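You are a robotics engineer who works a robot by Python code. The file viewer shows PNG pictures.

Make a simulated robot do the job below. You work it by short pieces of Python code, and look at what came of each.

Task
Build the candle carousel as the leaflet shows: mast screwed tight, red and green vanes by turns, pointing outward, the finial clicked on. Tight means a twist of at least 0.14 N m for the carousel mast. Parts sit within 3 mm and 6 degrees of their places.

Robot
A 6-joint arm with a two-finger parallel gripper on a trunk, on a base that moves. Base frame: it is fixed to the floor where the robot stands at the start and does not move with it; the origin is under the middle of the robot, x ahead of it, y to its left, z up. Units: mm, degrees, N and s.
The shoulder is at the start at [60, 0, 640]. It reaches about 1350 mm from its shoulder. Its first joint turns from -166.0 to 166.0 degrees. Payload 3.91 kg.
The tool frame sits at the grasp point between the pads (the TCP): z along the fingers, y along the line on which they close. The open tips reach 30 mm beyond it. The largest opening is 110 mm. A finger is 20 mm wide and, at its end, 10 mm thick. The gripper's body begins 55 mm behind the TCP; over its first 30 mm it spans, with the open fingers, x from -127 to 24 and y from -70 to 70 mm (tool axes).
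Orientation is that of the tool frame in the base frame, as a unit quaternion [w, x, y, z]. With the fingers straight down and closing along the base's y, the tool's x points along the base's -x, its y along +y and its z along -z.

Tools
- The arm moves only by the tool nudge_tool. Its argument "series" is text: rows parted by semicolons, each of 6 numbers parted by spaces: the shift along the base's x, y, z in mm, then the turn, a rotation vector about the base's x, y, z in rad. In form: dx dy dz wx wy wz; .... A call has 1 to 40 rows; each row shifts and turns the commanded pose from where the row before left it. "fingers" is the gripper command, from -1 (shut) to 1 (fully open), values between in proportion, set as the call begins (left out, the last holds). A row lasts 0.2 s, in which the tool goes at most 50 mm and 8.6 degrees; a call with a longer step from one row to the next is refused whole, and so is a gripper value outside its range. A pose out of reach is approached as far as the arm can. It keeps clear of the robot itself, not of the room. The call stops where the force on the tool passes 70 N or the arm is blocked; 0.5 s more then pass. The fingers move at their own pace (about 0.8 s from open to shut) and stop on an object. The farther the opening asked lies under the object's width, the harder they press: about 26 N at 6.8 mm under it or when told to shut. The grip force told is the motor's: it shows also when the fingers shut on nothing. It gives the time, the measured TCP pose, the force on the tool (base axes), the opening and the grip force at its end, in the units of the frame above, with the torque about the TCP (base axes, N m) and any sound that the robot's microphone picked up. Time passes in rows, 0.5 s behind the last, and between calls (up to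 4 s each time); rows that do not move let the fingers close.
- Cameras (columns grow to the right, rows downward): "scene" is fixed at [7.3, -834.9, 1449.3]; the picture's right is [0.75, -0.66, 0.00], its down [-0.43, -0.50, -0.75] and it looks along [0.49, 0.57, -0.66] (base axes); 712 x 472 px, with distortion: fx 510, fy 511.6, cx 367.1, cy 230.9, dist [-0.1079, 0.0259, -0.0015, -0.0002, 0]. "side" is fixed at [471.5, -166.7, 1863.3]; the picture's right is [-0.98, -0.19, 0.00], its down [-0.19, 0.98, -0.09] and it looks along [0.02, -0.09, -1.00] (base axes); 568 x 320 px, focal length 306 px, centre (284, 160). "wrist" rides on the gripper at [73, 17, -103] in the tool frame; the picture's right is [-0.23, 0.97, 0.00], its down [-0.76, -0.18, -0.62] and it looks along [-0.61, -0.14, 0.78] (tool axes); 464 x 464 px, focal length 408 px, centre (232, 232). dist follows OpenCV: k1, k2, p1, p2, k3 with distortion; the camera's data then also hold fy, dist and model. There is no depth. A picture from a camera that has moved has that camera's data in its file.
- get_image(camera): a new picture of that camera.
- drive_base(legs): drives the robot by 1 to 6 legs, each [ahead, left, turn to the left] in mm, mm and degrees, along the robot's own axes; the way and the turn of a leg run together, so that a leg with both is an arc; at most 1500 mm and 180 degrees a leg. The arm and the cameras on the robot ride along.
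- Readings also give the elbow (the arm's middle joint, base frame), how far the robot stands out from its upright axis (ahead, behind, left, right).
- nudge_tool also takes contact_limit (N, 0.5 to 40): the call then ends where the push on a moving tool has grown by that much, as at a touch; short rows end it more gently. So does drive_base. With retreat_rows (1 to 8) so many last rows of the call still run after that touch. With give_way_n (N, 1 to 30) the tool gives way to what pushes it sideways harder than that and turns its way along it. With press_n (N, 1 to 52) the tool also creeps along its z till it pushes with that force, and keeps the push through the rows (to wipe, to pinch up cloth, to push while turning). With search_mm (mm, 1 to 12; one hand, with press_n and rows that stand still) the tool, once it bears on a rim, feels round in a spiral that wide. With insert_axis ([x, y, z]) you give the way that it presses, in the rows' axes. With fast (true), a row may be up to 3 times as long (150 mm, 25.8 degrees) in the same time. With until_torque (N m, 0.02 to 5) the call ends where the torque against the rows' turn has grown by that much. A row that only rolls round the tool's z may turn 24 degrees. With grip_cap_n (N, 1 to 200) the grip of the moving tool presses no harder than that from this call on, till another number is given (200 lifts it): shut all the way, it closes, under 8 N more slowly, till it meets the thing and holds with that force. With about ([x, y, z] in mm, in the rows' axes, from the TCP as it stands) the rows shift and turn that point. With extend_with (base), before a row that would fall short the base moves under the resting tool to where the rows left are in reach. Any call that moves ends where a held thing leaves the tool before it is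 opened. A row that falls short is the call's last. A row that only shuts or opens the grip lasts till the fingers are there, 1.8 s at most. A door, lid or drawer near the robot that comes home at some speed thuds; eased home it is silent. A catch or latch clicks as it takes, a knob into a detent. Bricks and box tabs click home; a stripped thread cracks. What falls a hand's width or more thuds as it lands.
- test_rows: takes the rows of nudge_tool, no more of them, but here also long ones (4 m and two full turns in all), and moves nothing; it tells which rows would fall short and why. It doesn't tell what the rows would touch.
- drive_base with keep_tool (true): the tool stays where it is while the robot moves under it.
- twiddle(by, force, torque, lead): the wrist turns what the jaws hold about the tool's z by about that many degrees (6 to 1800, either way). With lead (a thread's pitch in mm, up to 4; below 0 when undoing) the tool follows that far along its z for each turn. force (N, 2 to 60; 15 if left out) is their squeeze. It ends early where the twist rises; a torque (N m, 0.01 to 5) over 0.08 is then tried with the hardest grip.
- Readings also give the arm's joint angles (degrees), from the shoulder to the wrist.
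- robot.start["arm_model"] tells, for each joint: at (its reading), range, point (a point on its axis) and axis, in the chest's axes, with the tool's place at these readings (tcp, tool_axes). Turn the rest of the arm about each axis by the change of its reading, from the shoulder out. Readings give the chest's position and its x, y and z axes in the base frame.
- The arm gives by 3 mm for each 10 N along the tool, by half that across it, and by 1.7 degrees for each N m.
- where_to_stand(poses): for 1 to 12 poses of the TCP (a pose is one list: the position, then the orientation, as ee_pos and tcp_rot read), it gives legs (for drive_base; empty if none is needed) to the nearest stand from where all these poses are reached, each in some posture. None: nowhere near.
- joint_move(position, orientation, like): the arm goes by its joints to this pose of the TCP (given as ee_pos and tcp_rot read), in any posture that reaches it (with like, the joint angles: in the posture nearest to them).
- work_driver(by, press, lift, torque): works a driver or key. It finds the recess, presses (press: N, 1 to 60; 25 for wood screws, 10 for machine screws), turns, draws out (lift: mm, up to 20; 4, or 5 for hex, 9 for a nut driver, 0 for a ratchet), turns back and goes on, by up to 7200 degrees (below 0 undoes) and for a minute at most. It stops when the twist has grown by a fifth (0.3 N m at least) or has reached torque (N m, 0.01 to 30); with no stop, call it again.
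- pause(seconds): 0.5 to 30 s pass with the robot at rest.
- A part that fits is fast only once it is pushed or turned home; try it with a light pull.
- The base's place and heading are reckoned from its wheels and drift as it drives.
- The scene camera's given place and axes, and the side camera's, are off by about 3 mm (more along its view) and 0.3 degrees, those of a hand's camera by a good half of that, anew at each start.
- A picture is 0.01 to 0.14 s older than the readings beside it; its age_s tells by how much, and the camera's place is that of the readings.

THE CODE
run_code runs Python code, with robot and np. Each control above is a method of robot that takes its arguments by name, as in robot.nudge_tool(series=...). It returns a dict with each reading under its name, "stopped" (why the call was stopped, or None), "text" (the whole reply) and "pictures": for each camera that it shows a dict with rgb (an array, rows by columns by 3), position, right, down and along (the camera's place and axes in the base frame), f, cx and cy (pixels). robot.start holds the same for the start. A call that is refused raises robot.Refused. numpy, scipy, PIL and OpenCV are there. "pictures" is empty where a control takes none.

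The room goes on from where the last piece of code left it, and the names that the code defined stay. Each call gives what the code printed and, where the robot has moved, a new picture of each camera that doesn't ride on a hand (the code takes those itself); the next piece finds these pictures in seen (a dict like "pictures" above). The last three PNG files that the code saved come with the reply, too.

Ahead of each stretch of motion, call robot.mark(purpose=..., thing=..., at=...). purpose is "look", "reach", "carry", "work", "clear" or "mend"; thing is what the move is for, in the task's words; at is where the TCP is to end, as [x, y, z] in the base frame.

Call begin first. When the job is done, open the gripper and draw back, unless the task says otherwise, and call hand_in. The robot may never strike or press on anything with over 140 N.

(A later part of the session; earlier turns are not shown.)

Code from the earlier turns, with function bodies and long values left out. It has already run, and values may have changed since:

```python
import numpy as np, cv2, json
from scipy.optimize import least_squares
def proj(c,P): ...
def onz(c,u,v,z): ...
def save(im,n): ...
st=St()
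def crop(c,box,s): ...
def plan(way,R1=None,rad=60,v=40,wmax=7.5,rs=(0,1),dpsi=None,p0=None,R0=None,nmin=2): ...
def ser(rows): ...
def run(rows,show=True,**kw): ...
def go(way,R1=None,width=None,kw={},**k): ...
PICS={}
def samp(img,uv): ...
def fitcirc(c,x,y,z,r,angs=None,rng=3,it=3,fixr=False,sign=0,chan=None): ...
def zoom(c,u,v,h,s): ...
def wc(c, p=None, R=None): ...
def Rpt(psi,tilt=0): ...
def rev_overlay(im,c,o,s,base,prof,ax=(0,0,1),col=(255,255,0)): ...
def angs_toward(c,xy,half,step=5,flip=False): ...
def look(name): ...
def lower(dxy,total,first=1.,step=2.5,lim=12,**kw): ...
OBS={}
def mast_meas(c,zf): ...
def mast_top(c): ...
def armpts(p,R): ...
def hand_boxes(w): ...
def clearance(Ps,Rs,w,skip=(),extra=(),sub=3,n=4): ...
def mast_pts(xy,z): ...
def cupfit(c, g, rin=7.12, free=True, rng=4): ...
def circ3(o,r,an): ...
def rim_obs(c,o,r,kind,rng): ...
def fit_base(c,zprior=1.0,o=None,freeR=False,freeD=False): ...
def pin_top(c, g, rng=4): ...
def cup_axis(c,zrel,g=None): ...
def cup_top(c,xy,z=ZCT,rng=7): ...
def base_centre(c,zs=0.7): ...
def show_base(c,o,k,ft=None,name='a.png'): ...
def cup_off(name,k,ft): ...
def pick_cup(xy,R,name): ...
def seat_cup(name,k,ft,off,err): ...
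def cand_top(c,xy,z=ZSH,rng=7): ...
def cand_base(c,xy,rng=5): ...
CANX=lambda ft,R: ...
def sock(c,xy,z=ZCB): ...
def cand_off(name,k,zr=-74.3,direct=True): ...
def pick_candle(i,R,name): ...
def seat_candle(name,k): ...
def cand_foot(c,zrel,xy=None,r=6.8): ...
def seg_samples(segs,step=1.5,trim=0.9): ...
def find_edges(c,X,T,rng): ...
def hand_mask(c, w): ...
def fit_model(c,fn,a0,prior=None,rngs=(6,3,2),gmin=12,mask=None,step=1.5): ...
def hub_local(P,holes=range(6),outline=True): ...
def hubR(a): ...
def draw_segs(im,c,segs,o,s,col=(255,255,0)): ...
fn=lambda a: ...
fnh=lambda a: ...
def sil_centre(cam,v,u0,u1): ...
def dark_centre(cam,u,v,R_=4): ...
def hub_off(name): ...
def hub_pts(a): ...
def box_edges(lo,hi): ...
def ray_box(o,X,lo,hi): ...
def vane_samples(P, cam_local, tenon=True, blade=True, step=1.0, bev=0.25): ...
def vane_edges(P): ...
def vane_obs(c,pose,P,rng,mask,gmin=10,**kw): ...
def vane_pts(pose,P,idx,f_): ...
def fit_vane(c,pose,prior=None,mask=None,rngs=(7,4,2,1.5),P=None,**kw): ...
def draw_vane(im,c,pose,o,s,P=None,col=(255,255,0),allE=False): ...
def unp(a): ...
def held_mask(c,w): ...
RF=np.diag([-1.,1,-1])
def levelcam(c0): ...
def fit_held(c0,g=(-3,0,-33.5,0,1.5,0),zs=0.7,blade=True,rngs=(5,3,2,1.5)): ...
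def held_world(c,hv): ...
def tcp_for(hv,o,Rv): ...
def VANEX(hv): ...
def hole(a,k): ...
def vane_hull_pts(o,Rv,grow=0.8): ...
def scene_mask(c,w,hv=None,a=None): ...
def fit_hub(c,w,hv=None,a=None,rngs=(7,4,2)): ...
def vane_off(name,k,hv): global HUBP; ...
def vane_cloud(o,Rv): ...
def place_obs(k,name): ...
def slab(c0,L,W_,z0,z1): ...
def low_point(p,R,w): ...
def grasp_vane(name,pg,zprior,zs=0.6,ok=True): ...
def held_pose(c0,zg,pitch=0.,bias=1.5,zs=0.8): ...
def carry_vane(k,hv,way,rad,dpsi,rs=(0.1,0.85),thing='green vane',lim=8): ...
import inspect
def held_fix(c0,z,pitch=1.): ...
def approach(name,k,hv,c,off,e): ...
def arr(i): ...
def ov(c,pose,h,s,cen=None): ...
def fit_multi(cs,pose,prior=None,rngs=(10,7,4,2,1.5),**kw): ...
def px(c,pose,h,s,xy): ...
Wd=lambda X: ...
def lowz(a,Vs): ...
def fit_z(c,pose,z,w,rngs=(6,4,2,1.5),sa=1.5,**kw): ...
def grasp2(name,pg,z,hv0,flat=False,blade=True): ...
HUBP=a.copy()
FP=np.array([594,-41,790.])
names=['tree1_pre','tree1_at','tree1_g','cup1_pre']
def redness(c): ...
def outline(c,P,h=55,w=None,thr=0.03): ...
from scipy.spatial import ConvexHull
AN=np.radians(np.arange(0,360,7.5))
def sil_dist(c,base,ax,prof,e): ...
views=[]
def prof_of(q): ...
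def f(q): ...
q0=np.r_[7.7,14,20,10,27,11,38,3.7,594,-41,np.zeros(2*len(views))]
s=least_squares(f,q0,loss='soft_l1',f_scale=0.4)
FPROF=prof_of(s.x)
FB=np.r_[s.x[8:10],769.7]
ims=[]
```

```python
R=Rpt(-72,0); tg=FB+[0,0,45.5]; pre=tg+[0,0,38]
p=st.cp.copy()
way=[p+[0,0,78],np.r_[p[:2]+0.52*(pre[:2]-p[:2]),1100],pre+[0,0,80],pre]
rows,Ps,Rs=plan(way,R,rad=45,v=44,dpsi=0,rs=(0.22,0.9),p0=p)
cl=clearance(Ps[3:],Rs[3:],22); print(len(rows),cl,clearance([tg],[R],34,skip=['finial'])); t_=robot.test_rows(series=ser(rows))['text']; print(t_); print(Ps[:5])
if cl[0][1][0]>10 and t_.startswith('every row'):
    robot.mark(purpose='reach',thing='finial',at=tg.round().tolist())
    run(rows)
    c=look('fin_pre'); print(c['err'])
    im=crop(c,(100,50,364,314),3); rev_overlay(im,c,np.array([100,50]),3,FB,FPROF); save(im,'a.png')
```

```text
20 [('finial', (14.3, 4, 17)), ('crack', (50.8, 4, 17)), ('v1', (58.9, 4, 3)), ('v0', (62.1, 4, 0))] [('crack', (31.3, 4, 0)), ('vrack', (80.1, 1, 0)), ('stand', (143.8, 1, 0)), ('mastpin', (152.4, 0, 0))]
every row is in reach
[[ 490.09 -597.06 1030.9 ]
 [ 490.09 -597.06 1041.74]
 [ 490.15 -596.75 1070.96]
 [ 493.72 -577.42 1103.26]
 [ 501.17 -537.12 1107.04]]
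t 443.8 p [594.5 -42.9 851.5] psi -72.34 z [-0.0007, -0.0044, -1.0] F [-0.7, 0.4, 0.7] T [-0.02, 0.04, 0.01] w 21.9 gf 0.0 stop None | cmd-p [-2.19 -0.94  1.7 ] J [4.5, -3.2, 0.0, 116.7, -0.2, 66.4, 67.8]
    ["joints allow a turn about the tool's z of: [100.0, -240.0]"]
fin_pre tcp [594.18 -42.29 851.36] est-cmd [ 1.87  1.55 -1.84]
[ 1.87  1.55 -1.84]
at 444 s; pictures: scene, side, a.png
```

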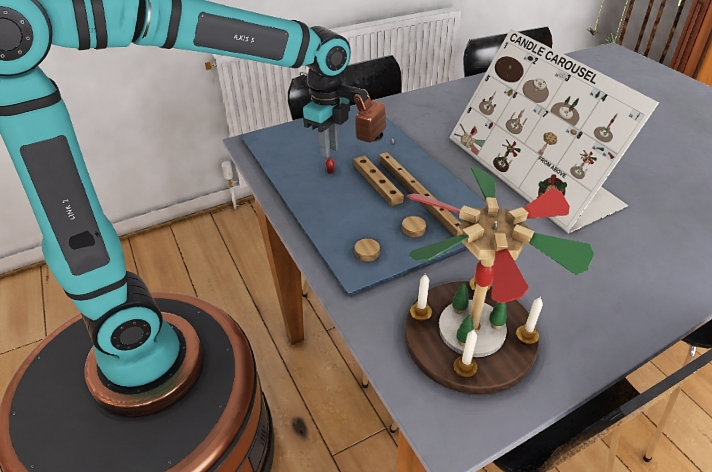

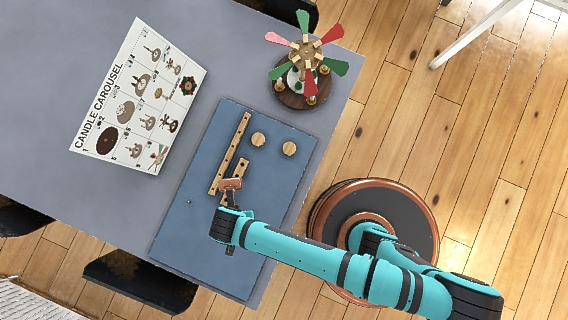

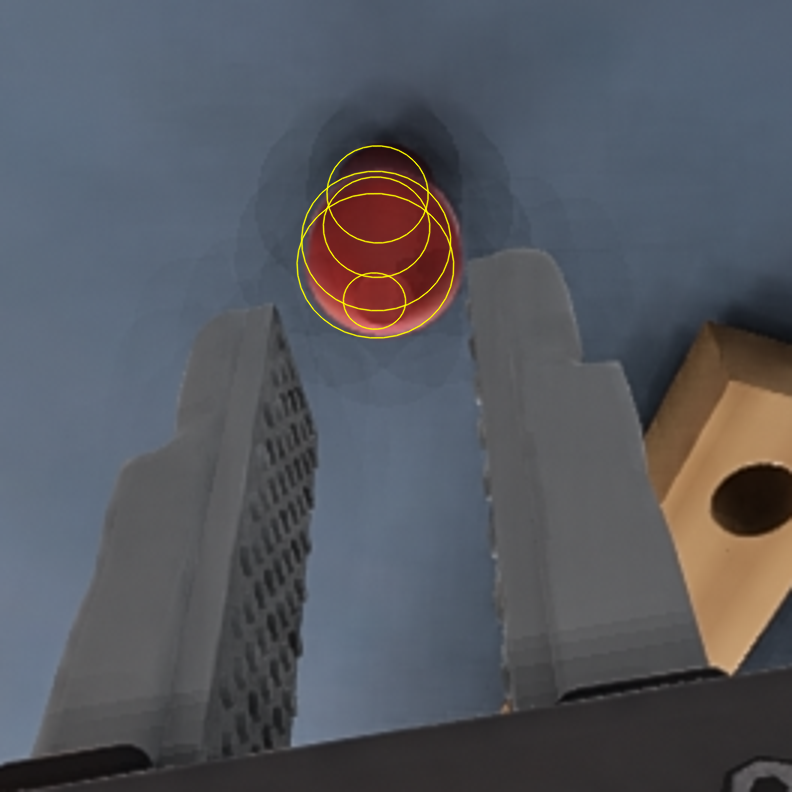

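```python
def fin_pts(c,P,w,h=70,thr=0.04):
    e=outline(c,P,h,w=w,thr=thr); return e
e=fin_pts(c,FB+[0,0,22],21.9)
s=least_squares(lambda q:sil_dist(c,[q[0],q[1],769.7],(0,0,1),FPROF,e),FB[:2],loss='soft_l1',f_scale=0.4); print(s.x,np.median(abs(s.fun)),len(e))
FB=np.r_[s.x,769.7]
tg=FB+[0,0,45.5]
go([tg-0.4*c['err']],R,width=34,v=10)
c=look('fin_at'); print(c['err'])
e=fin_pts(c,FB+[0,0,22],34)
s=least_squares(lambda q:sil_dist(c,[q[0],q[1],769.7],(0,0,1),FPROF,e),FB[:2],loss='soft_l1',f_scale=0.4); print(s.x,np.median(abs(s.fun)),len(e))
s3=least_squares(lambda q:sil_dist(c,q,(0,0,1),FPROF,e),FB,loss='soft_l1',f_scale=0.4); print(s3.x,np.median(abs(s3.fun)),len(e))
FB=np.r_[s.x,769.7]; print('rel',RF@((FB-c['p'])@c['R']))
im=crop(c,(130,80,330,280),4); rev_overlay(im,c,np.array([130,80]),4,FB,FPROF); save(im,'a.png')
```

```text
[593.24 -43.34] 0.4232853498607483 151
t 445.4 p [592.2 -42.7 816.2] psi -72.34 z [-0.0024, -0.0032, -1.0] F [0.0, -0.9, -0.9] T [-0.03, -0.01, 0.0] w 33.6 gf 0.1 stop None | cmd-p [ 0.29 -1.26 -0.27] J [4.6, -2.1, 0.0, 119.5, -0.2, 62.6, 67.8]
    ["joints allow a turn about the tool's z of: [100.0, -240.0]"]
fin_at tcp [591.84 -42.76 816.09] est-cmd [-0.65  1.2   0.15]
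[-0.65  1.2   0.15]
[592.87 -42.68] 0.45057540356279446 203
[592.9  -43.39 768.54] 0.5066364725550443 203
rel [  0.15   1.11 -46.38]
at 445 s; pictures: scene, side, a.png
```

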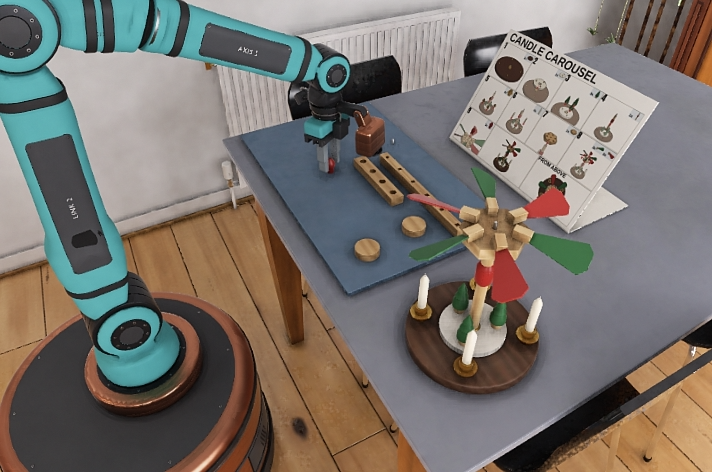

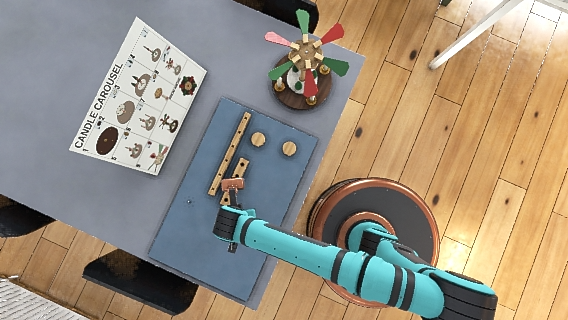

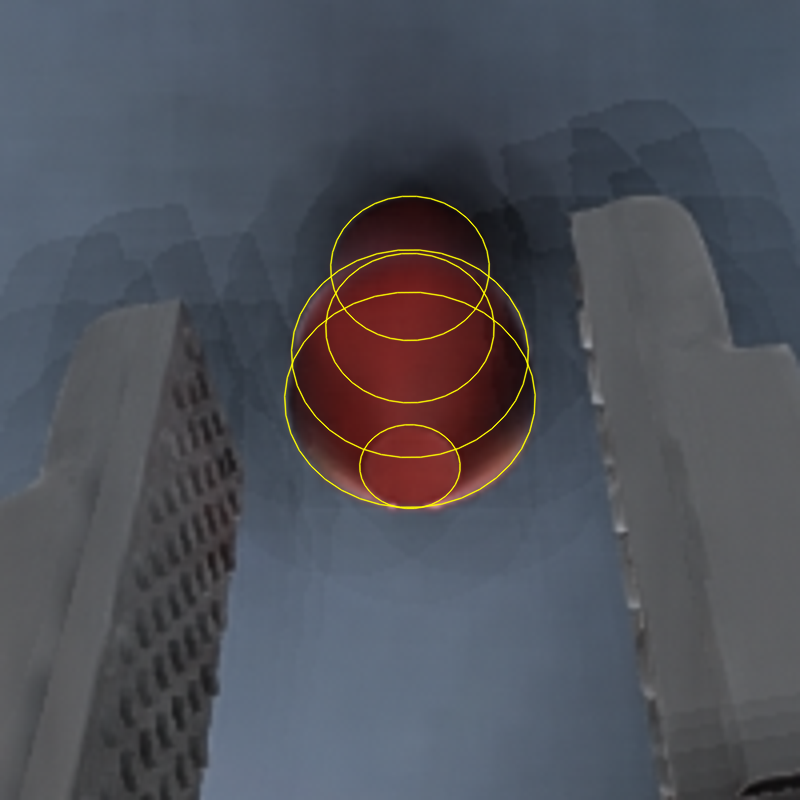

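```python
run([np.r_[c['R']@RF@np.array([0,1.0,-1.3]),0,0,0]],show=False)
run([[0]*6],fingers=-1)
c=look('fin_g'); print(c['err'],'rel by pick',RF@((FB-c['p'])@c['R']))
lc=levelcam(PICS['fin_g']); w_=st.r['width']
im=crop(c,(130,80,330,280),4); rev_overlay(im,lc,np.array([130,80]),4,[0,-0.1,(RF@((FB-c['p'])@c['R']))[2]],FPROF); save(im,'a.png'); save(crop(c,(130,80,330,280),4),'b.png')
```

```text
t 446.5 p [592.6 -43.  814.7] psi -72.34 z [-0.0024, -0.0032, -1.0] F [-0.7, 0.5, 0.1] T [-0.01, -0.01, -0.01] w 20.5 gf 26.3 stop None | cmd-p [ 0.84 -0.66 -0.07] J [4.5, -2.0, 0.0, 119.6, -0.2, 62.5, 67.8]
    ['mean force: [-0.21, 0.08, 0.1]', "joints allow a turn about the tool's z of: [100.0, -240.0]"]
fin_g tcp [592.41 -43.2  814.73] est-cmd [-1.03  0.46  0.09]
[-1.03  0.46  0.09] rel by pick [ -0.41   0.77 -45.02]
at 447 s; pictures: scene, side, a.png, b.png
```

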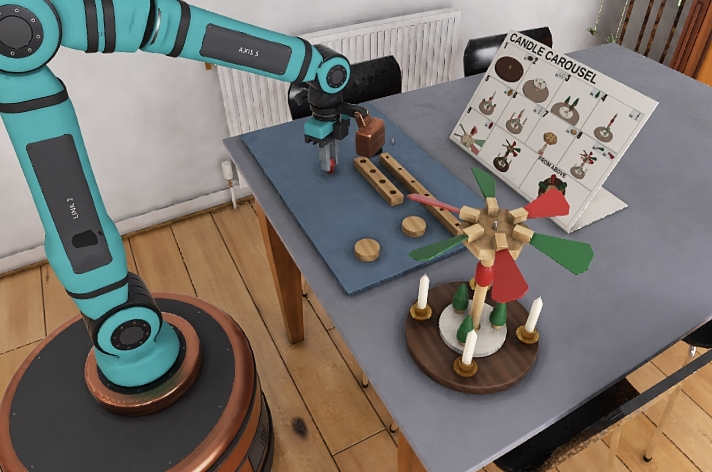

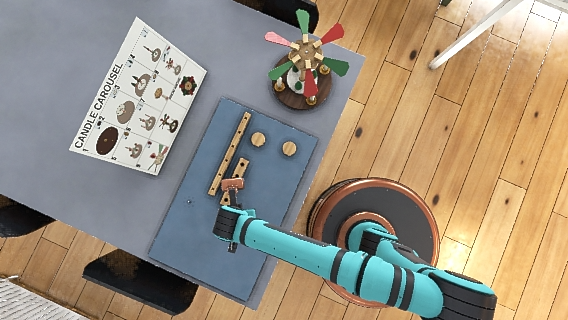

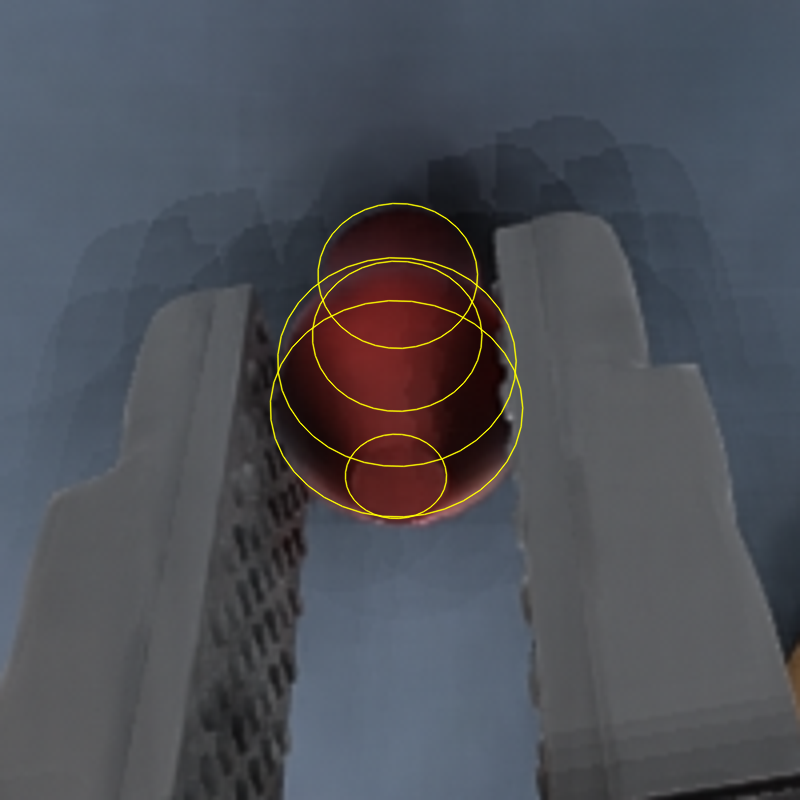

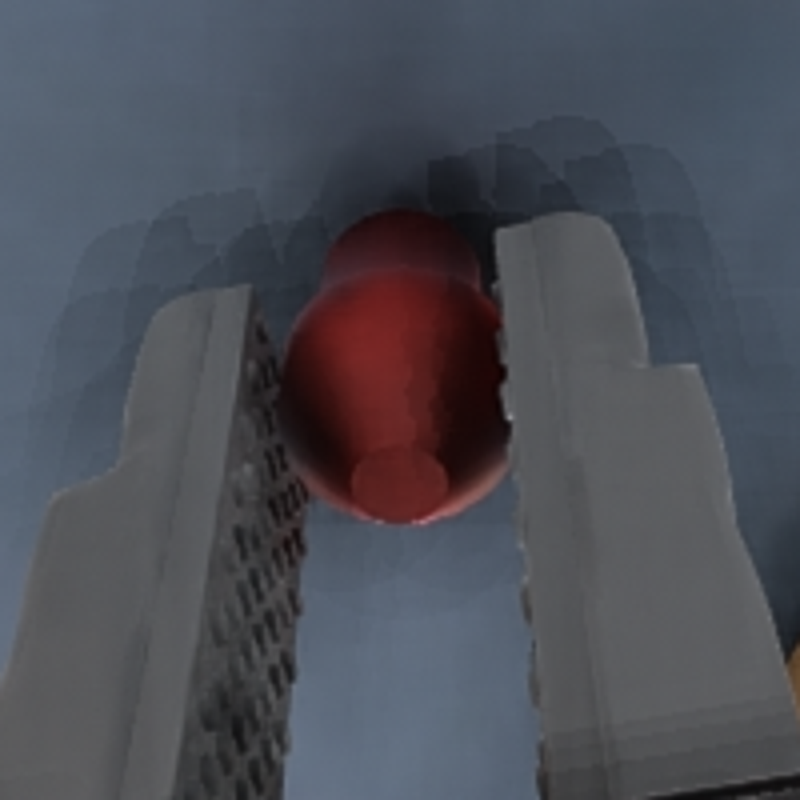

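```python
OBS.pop('finial',None)
hf=np.array([0.5,0.2,-45.])
R=st.cR.copy(); tg=np.r_[481.0,-561.9,1007.5+14]-R@RF@hf; p=st.cp.copy()
rows,Ps,Rs=plan([p+[0,0,90],np.r_[p[:2]+0.5*(tg[:2]-p[:2]),1106],tg+[0,0,40],tg],R,rad=45,v=40)
cl=clearance(Ps[2:],Rs[2:],21,extra=[((-11,11),(-11,11),(10,45))]); print(len(rows),cl); t_=robot.test_rows(series=ser(rows))['text']; print(t_)
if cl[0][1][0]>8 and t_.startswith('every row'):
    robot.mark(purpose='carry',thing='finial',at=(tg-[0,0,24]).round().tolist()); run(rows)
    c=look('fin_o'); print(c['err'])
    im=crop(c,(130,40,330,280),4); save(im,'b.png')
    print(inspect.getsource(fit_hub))
```

```text
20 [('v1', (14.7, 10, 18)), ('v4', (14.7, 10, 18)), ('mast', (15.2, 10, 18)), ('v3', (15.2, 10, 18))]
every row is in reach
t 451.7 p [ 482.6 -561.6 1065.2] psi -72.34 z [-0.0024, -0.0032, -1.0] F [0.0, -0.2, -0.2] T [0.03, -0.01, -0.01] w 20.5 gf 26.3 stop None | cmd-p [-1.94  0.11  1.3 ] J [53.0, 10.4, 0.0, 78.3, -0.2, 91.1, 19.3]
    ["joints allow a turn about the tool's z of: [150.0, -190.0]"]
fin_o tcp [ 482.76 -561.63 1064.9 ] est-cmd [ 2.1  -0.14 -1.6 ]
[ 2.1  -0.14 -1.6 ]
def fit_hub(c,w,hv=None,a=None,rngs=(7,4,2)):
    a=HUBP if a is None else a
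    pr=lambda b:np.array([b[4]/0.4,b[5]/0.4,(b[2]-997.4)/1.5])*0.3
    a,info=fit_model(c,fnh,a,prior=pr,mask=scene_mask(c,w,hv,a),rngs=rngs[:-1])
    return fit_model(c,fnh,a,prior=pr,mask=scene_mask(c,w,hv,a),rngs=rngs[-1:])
at 452 s; pictures: scene, side, b.png
```

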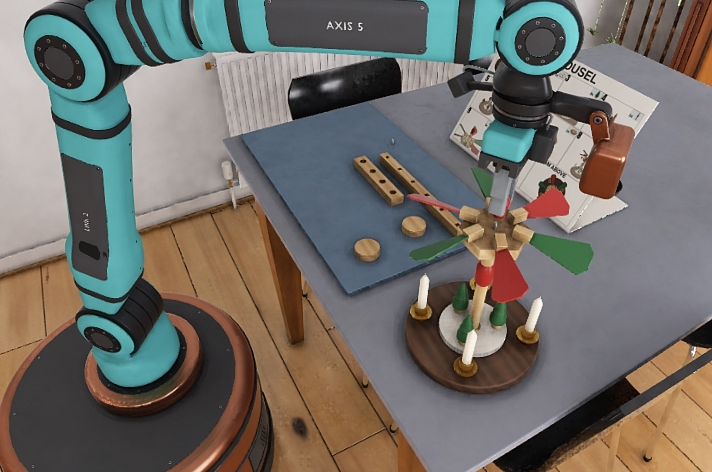

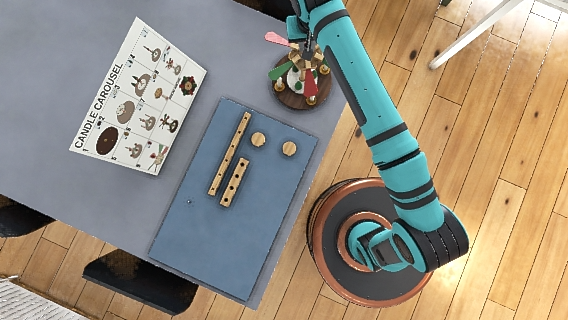

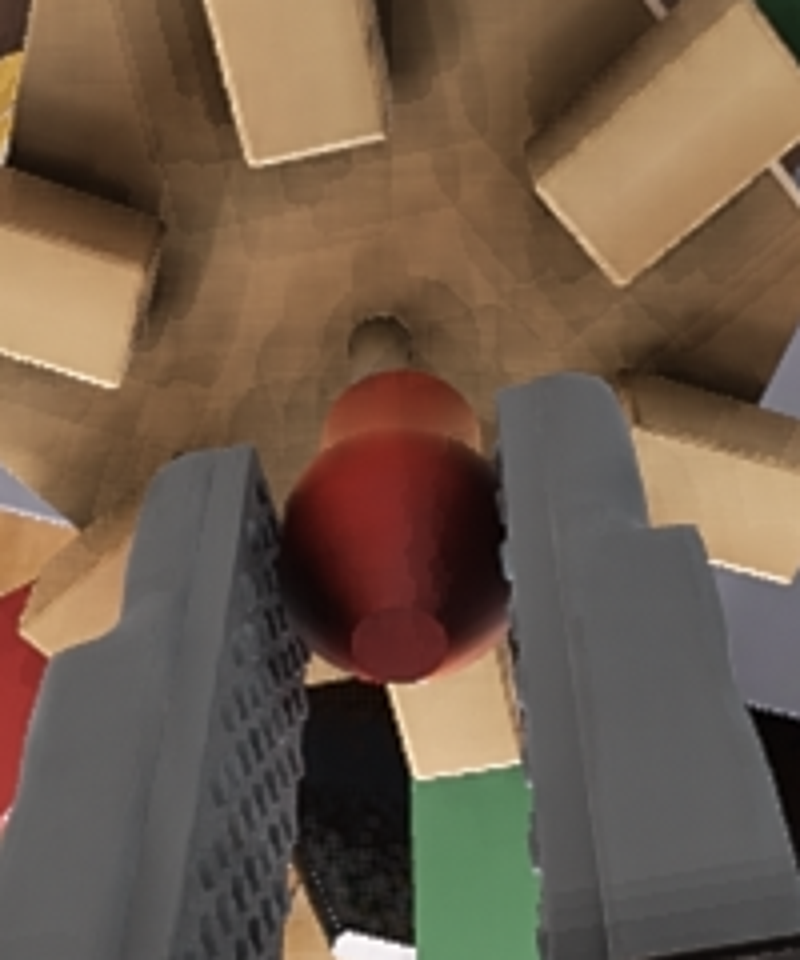

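```python
cg=wc(PICS['g2_rel'])
foot,res,e=fitcirc(cg,481,-562.2,997.1,3.3,angs=angs_toward(cg,(481,-562),80),rng=3); print('foot in g2_rel',foot,res)
tip,res,e=fitcirc(cg,481,-562.2,1007.,3.0,angs=angs_toward(cg,(481,-562),80,flip=True),rng=3); print('tip far arc',tip,res)
im=zoom(cg,*proj(cg,foot[:3])[0],25,14); u,v=proj(cg,foot[:3])[0]
rev_overlay(im,cg,np.array([u-25,v-25]),14,foot[:3],[(0,foot[3])]); rev_overlay(im,cg,np.array([u-25,v-25]),14,tip[:3],[(0,tip[3])]); im1=im
lc=levelcam(PICS['fin_o'])
fb,res,e=fitcirc(lc,0.5,0.2,-45.,7.7,angs=angs_toward(lc,(0,0),85),rng=4); print('finial base',fb,res)
ft,res,e=fitcirc(lc,0.5,0.2,-45.+35.3,3.9,rng=4,angs=np.r_[np.arange(70,290,6)]); print('finial top',ft,res)
f2,res,e=fitcirc(c,481,-562,997.1,foot[3],angs=angs_toward(c,(481,-562),80),rng=3,fixr=True); print('foot now',f2,res)
a,info=fit_hub(c,20.5,None); print(a,info)
u,v=proj(lc,[0,0,-45])[0]; oo=np.array([u-45,v-40]); im=zoom(c,u,v+5,45,700/90)
rev_overlay(im,lc,oo,700/90,fb[:3],[(0,fb[3])]); rev_overlay(im,lc,oo,700/90,ft[:3],[(0,ft[3])]); rev_overlay(im,c,oo,700/90,f2[:3],[(0,f2[3])],col=(0,255,255))
save(np.hstack([im1,im[:700,:700]]),'a.png')
base=c['p']+c['R']@RF@fb[:3]; print('base',base,'off',f2[:2]-base[:2],a[:2]-base[:2])
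```

```text
foot in g2_rel [ 481.   -562.59  997.1     3.59] 0.05
tip far arc [ 481.04 -561.5  1007.      3.07] 0.14
finial base [  0.75   0.1  -45.     7.87] 0.04
finial top [ 1.05 -0.03 -9.7   4.14] 0.08
foot now [ 480.57 -562.71  997.1     3.59] 0.05
[ 480.67 -562.42  996.96  -13.61   -0.28    0.16] {'res': 0.14, 'n': 78, 'sd': array([0.06, 0.07, 0.19, 0.14, 0.42, 0.26])}
base [ 482.98 -562.44 1019.9 ] off [-2.41 -0.27] [-2.31  0.02]
at 452 s; pictures: a.png
```

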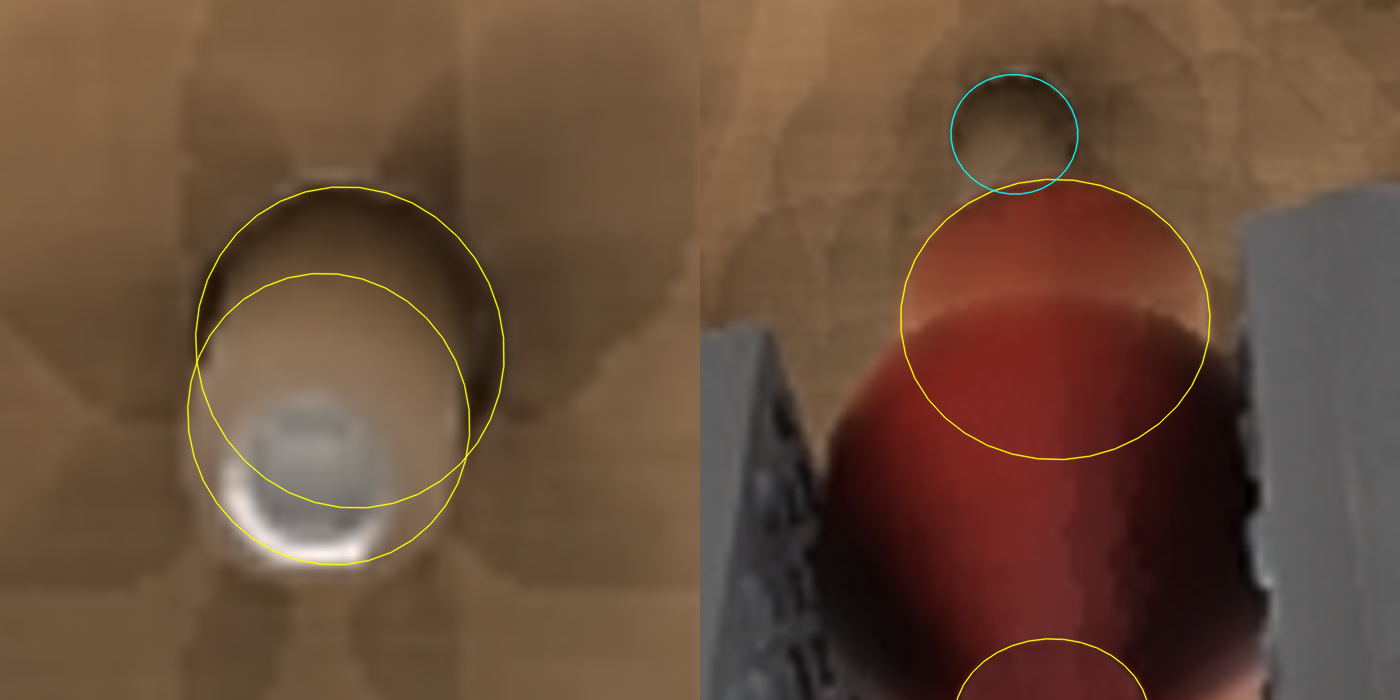

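```python
uv=np.array(proj(cg,foot[:3])[0])-25+(np.array([320,468])+0.5)/14-0.5
print('pin tip at z 1007.5/1006.5',onz(cg,*uv,1007.5),onz(cg,*uv,1006.5))
hf=fb[:3].copy()
def fin_off(name):
    global HUBP
    c=look(name); a,info=fit_hub(c,20.5,None); HUBP=a.copy(); HUBP[4:]=0
    lc=levelcam(PICS[name]); fb,res,e=fitcirc(lc,hf[0],hf[1],hf[2],7.87,angs=angs_toward(lc,(0,0),85),rng=4,fixr=True)
    ft,res2,e=fitcirc(lc,1,0,hf[2]+35.3,4.14,rng=4,angs=np.r_[np.arange(70,290,6)])
    base=c['p']+c['R']@RF@fb[:3]; off=a[:3]-base
    print('hub',a,info['res'],info['n'],'\n in hand base',fb,res,'top',ft,res2,'\n base',base,'off',off,'err',c['err'])
    im=crop(c,(130,40,330,280),4); oo=np.array([130,40]); rev_overlay(im,lc,oo,4,fb[:3],[(0,fb[3])]); rev_overlay(im,c,oo,4,a[:3],[(0,3.6),(10.4,1.7)],col=(0,255,255)); save(im,'a.png')
    return c,off
d_=np.array([-2.35,0.0])+0.3*c['err'][:2]; dz=-10.0
run([np.r_[d_,dz*.4,0,0,0],[0,0,dz*.4,0,0,0],[0,0,dz*.2,0,0,0]])
c,off=fin_off('fin_o2')
```

```text
pin tip at z 1007.5/1006.5 [ 480.78 -562.24 1007.5 ] [ 480.73 -562.53 1006.5 ]
t 452.7 p [ 479.4 -560.8 1056.6] psi -72.34 z [-0.0024, -0.0032, -1.0] F [0.3, -0.7, -0.3] T [0.01, 0.02, 0.0] w 20.5 gf 26.2 stop None | cmd-p [-0.46 -0.73 -0.1 ] J [53.1, 10.1, 0.0, 79.6, -0.2, 90.1, 19.1]
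    ["joints allow a turn about the tool's z of: [150.0, -190.0]"]
fin_o2 tcp [ 480.28 -561.12 1056.24] est-cmd [ 1.35  0.41 -0.26]
hub [ 480.62 -562.64  996.77  -13.61   -0.55    0.15] 0.14 78 
 in hand base [  0.56   0.18 -45.     7.87] 0.1 top [ 1.23 -0.09 -9.7   4.26] 0.11 
 base [ 480.49 -561.73 1011.24] off [  0.13  -0.91 -14.47] err [ 1.35  0.41 -0.26]
at 453 s; pictures: scene, side, a.png
```

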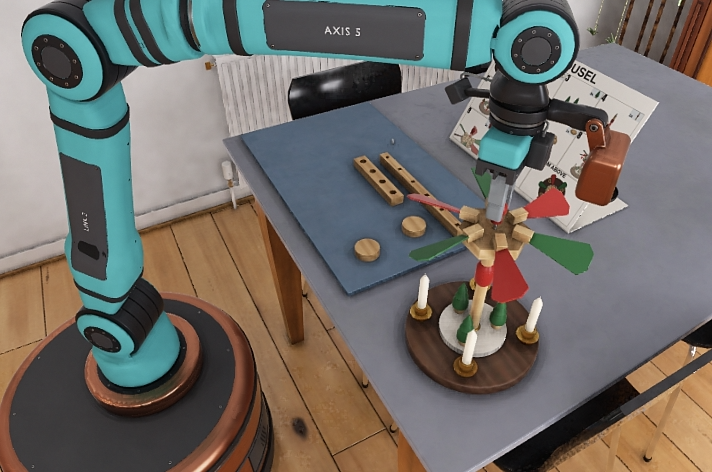

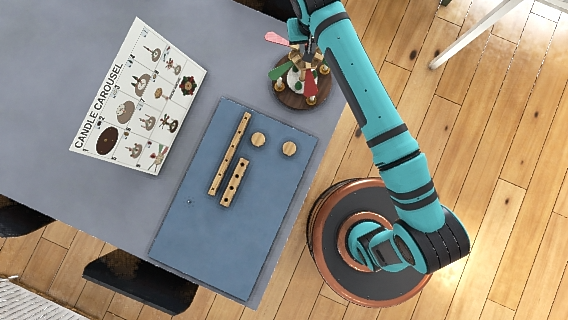

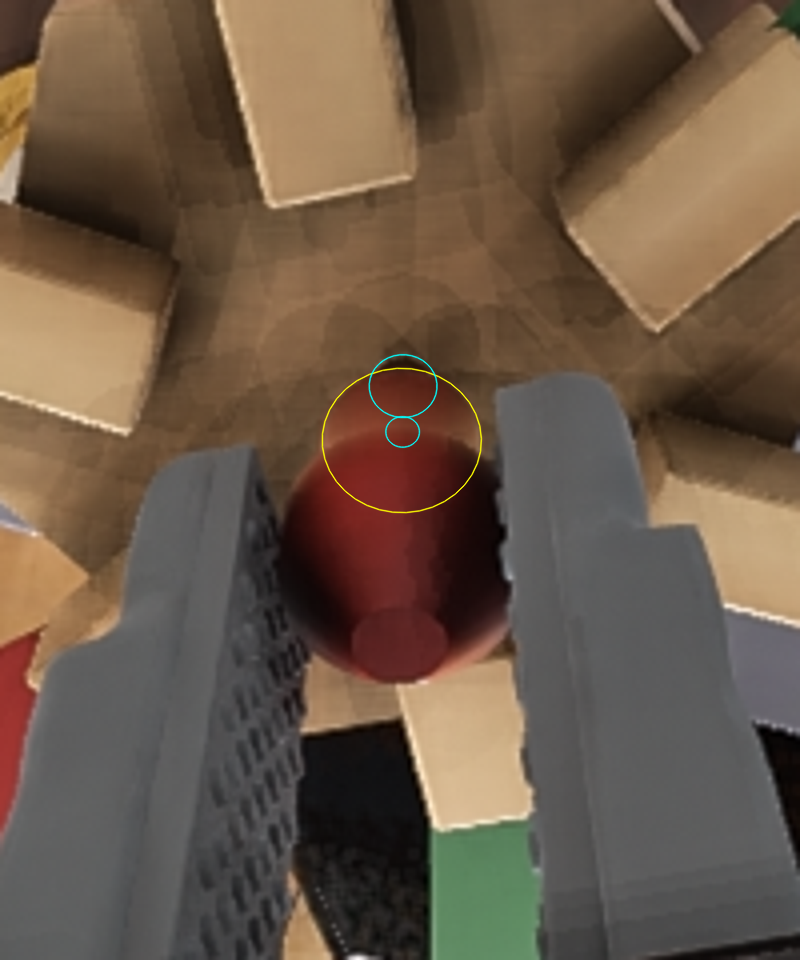

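```python
robot.mark(purpose='work',thing='finial',at=[480,-562,1042])
r=lower(np.array([0.05,-0.7]), 15.5, first=.4, step=1.7, lim=5)
print(r['text'])
c,off=fin_off('fin_d')
```

```text
t 455.3 p [ 480.7 -561.2 1046. ] psi -72.34 z [-0.0024, -0.0032, -1.0] F [0.8, -0.5, -1.2] T [0.02, -0.08, 0.01] w 20.5 gf 26.5 stop stopped in row 10: the force on the tool changed by as much as was asked; the commanded pose now lies on the row's line, as far along as the tool got | cmd-p [-1.71 -1.03 -5.  ] J [53.2, 10.0, 0.0, 80.8, -0.2, 89.0, 19.1]
    ["joints allow a turn about the tool's z of: [150.0, -190.0]", 'heard: snap', "stopped in row 10: the force on the tool changed by as much as was asked; the commanded pose now lies on the row's line, as far along as the tool got"]
t: 455.3
ee_pos: [480.7, -561.2, 1046.0]
tcp_rot: [0.0, 0.59, 0.807, -0.002]
force: [0.8, -0.5, -1.2]
torque: [0.02, -0.08, 0.01]
width: 20.5
gripper_force: 26.5
joint angles: [53.2, 10.0, 0.0, 80.8, -0.2, 89.0, 19.1]
elbow: [149.1, -117.0, 1215.9]
joints allow a turn about the tool's z of: [150.0, -190.0]
robot x, y, heading: [-0.6, 3.1, -0.1]
stands out: [555.0, 305.0, 305.0, 692.0]
chest position: [61.7, -1.1, 639.1]
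chest axes: [[1.0, 0.0, -0.0028], [0.0, 1.0, 0.0024], [0.0028, -0.0024, 1.0]]
heard: snap
stopped in row 10: the force on the tool changed by as much as was asked; the commanded pose now lies on the row's line, as far along as the tool got
fin_d tcp [ 480.61 -561.29 1045.67] est-cmd [ 1.63  0.94 -0.33]
hub [ 481.   -562.5   997.19  -13.72   -0.76    0.21] 0.14 77 
 in hand base [  0.74   0.13 -45.     7.87] 0.07 top [ 0.92 -0.03 -9.7   4.04] 0.06 
 base [ 480.8  -562.05 1000.67] off [ 0.2  -0.46 -3.47] err [ 1.63  0.94 -0.33]
at 455 s; pictures: scene, side, a.png
```

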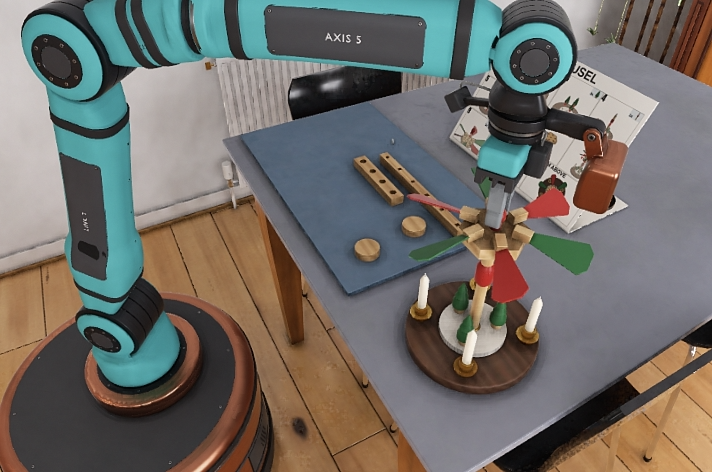

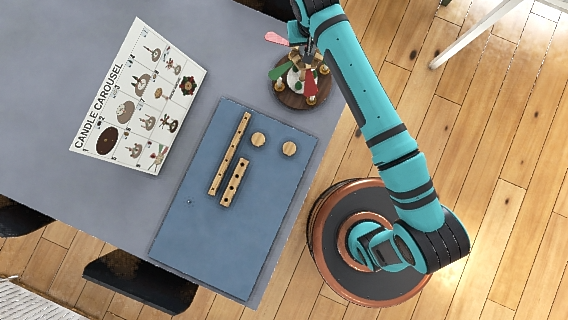

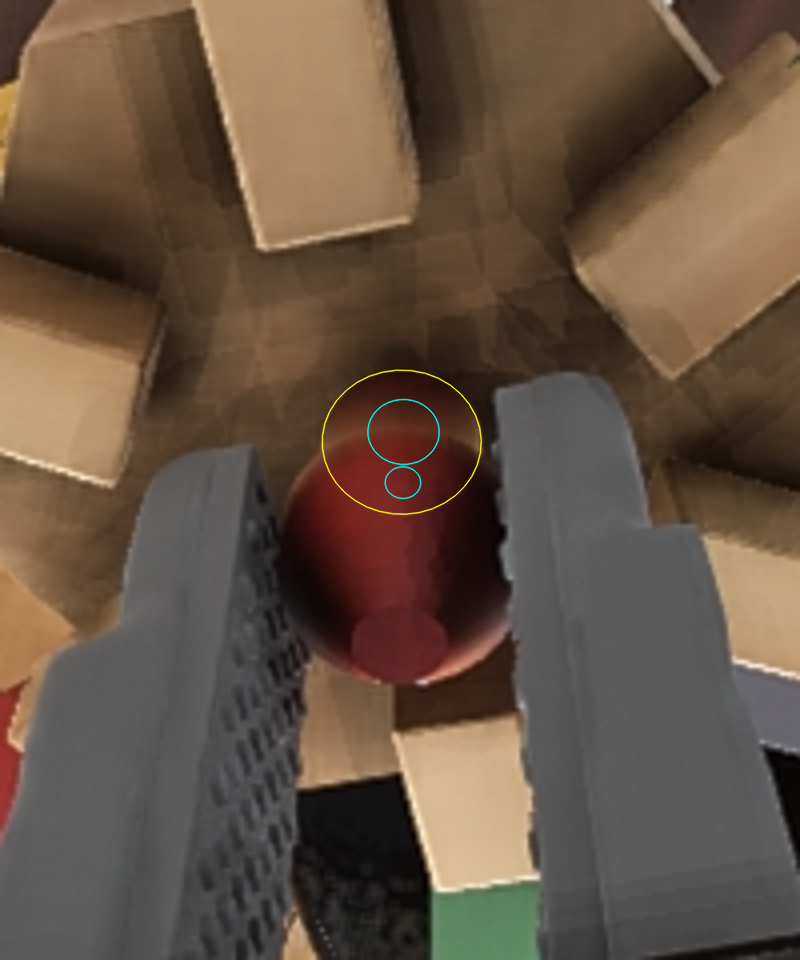

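```python
r=run([[0,0,-1.2,0,0,0]]*3+[[0]*6]*2)
c,off=fin_off('fin_p')
```

```text
t 456.3 p [ 480.4 -560.9 1046. ] psi -72.18 z [-0.0007, -0.0044, -1.0] F [2.9, -2.2, 5.4] T [0.01, -0.07, -0.01] w 20.5 gf 25.7 stop None | cmd-p [-1.41 -1.33 -3.6 ] J [53.2, 9.9, 0.0, 81.0, -0.1, 88.7, 19.1]
    ['mean force: [2.2, -1.49, 5.74]', "joints allow a turn about the tool's z of: [150.0, -190.0]"]
fin_p tcp [ 480.63 -560.8  1045.96] est-cmd [1.65 1.43 3.56]
hub [ 481.21 -562.1   997.58  -13.5    -0.57    0.07] 0.15 74 
 in hand base [  0.73   0.14 -45.     7.87] 0.07 top [ 0.88 -0.   -9.7   4.03] 0.05 
 base [ 481.01 -561.64 1000.96] off [ 0.2  -0.47 -3.38] err [1.65 1.43 3.56]
at 456 s; pictures: scene, side, a.png
```

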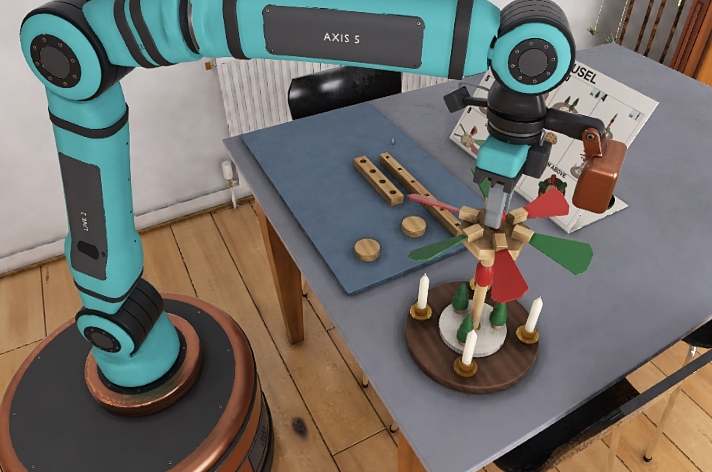

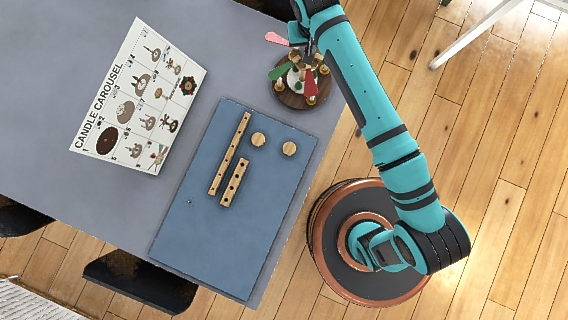

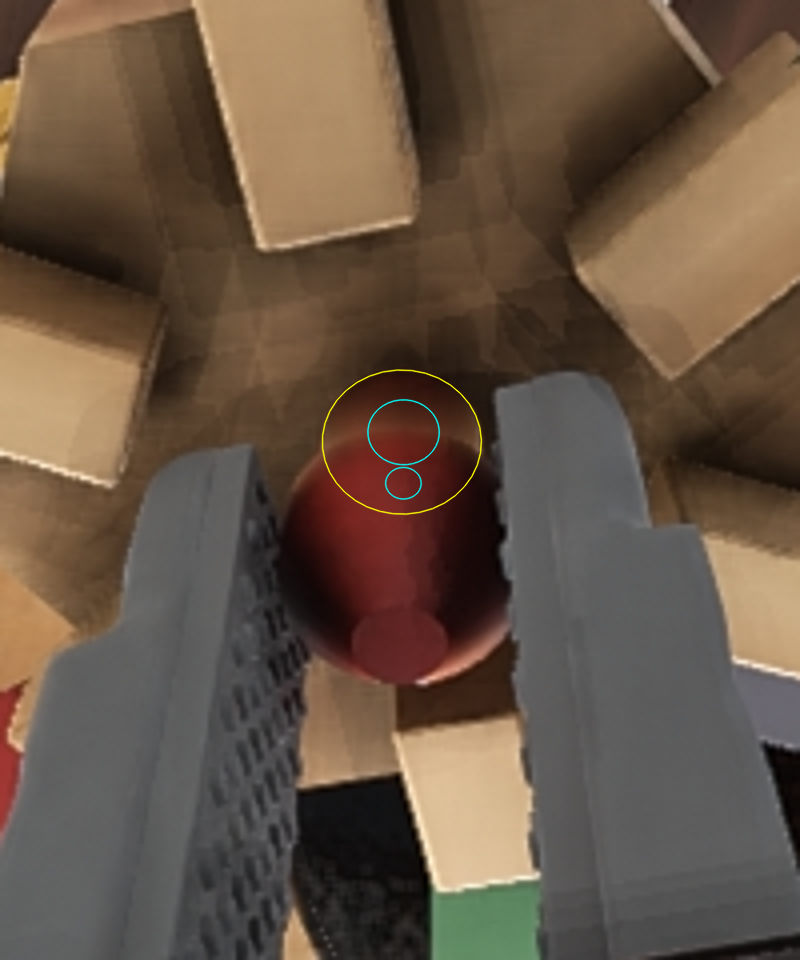

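```python
r=run([[0.2,-0.15,-1.4,0,0,0]]*2+[[0]*6]*2)
c,off=fin_off('fin_p2')
Fz=r['mean force'][2] if 'mean force' in r else None; print(Fz)
```

```text
t 457.2 p [ 480.5 -561.  1045.9] psi -72.18 z [-0.0007, -0.0044, -1.0] F [1.6, -0.8, 12.8] T [0.04, 0.0, 0.04] w 20.5 gf 25.7 stop None | cmd-p [-1.11 -1.53 -6.3 ] J [53.2, 10.0, 0.0, 80.9, -0.2, 88.8, 19.1]
    ['mean force: [0.51, 0.15, 12.66]', "joints allow a turn about the tool's z of: [150.0, -190.0]"]
fin_p2 tcp [ 480.76 -560.89 1045.9 ] est-cmd [1.37 1.64 6.3 ]
hub [ 481.32 -562.21  997.47  -13.54   -0.61    0.13] 0.15 76 
 in hand base [  0.76   0.12 -45.     7.87] 0.08 top [ 1.01 -0.04 -9.7   4.11] 0.07 
 base [ 481.09 -561.75 1000.9 ] off [ 0.23 -0.46 -3.44] err [1.37 1.64 6.3 ]
12.66
at 457 s; pictures: scene, side, a.png
```

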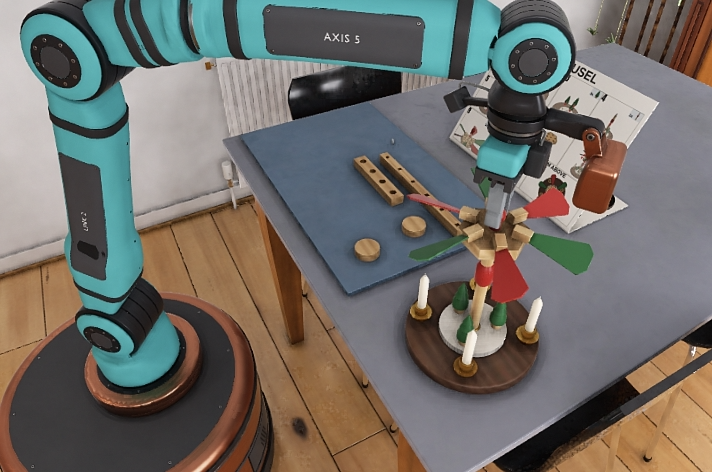

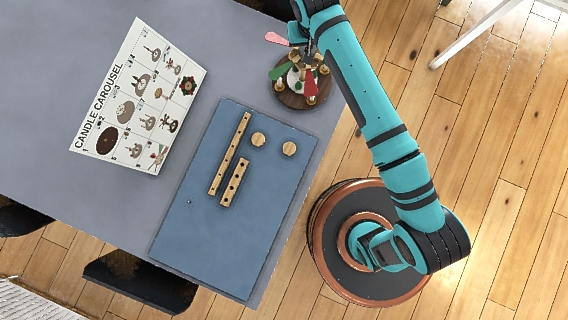

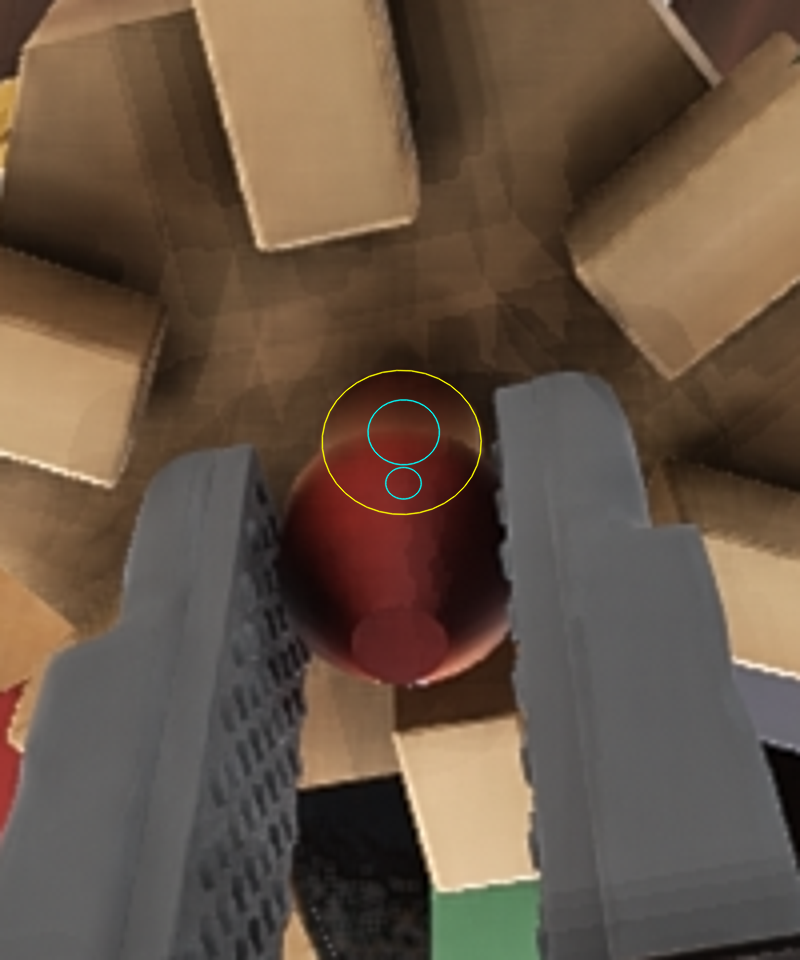

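```python
r=run([[0,0,2.2,0,0,0]]*3+[[0]*6]*3)
c,off=fin_off('fin_pull')
```

```text
t 458.5 p [ 480.9 -561.6 1046. ] psi -72.18 z [-0.0016, 0.0012, -1.0] F [-0.4, 2.5, -0.6] T [0.03, -0.04, 0.02] w 20.5 gf 26.0 stop None | cmd-p [-1.51 -0.93  0.2 ] J [53.2, 10.1, 0.0, 80.7, -0.1, 89.1, 19.1]
    ['mean force: [-0.38, 2.24, -0.4]', "joints allow a turn about the tool's z of: [150.0, -190.0]"]
fin_pull tcp [ 480.59 -560.88 1045.37] est-cmd [ 1.2   1.65 -0.83]
hub [ 480.99 -561.9   996.94  -13.66   -0.51    0.23] 0.15 74 
 in hand base [  0.78   0.11 -45.     7.87] 0.08 top [ 0.95 -0.02 -9.7   4.05] 0.05 
 base [ 480.8  -561.51 1000.37] off [ 0.19 -0.39 -3.43] err [ 1.2   1.65 -0.83]
at 459 s; pictures: scene, side, a.png
```

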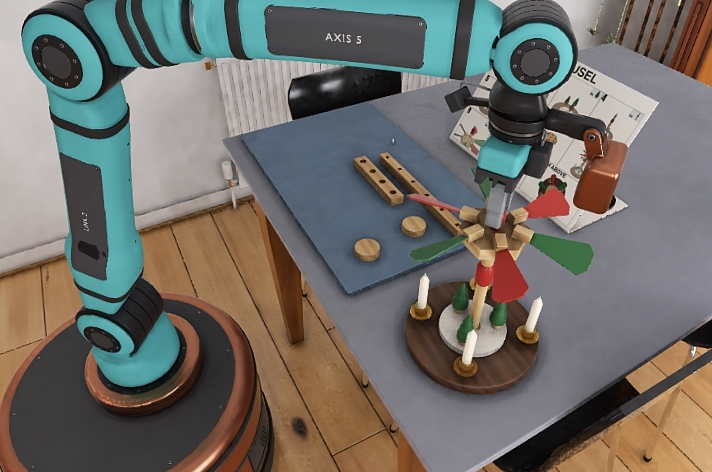

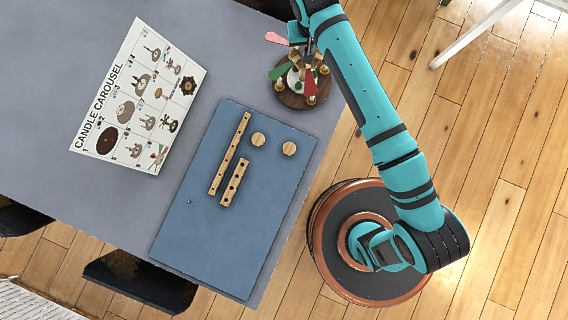

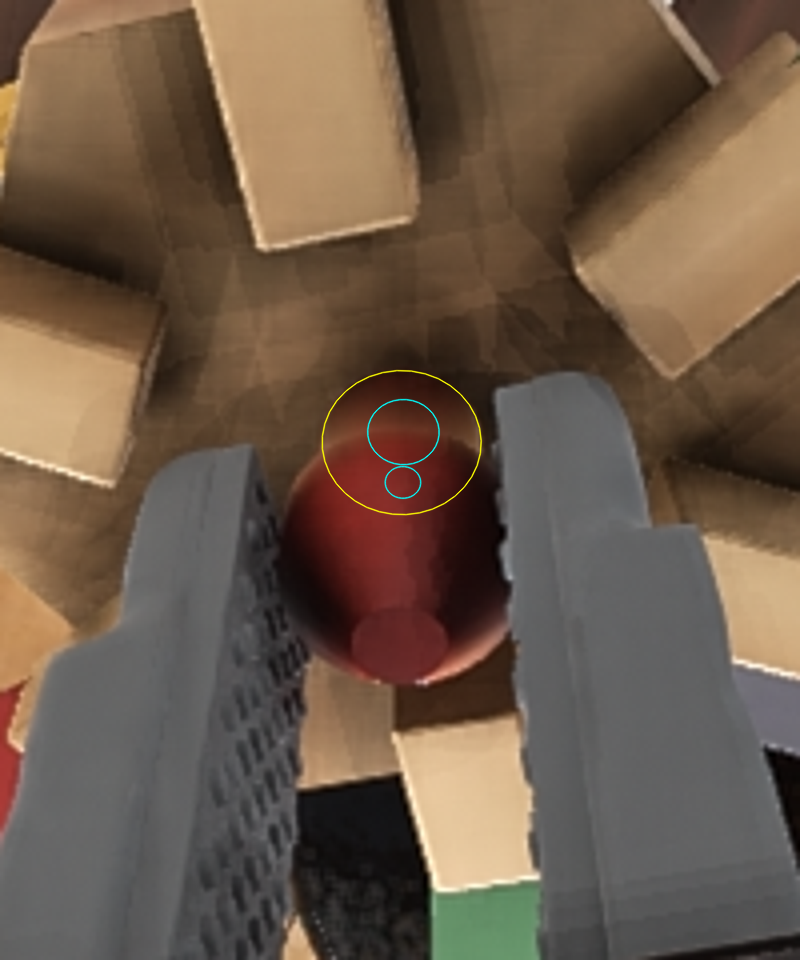

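```python
r=run([[0,0.3,1.1,0,0,0]]+[[0]*6]*3)
c,off=fin_off('fin_pull2')
```

```text
t 459.4 p [ 480.6 -561.3 1046. ] psi -72.27 z [-0.0024, -0.0032, -1.0] F [0.8, 0.9, -4.0] T [0.01, -0.01, 0.0] w 20.5 gf 25.9 stop None | cmd-p [-1.21 -0.93  1.3 ] J [53.2, 10.0, 0.0, 80.8, -0.1, 89.0, 19.1]
    ['mean force: [0.61, 0.33, -3.83]', "joints allow a turn about the tool's z of: [150.0, -190.0]"]
fin_pull2 tcp [ 480.24 -560.67 1045.42] est-cmd [ 0.86  1.56 -1.88]
hub [ 480.67 -561.84  996.93  -13.68   -0.69    0.14] 0.15 76 
 in hand base [  0.73   0.12 -45.     7.87] 0.08 top [ 0.98 -0.01 -9.7   4.07] 0.07 
 base [ 480.47 -561.36 1000.42] off [ 0.2  -0.48 -3.49] err [ 0.86  1.56 -1.88]
at 459 s; pictures: scene, side, a.png
```

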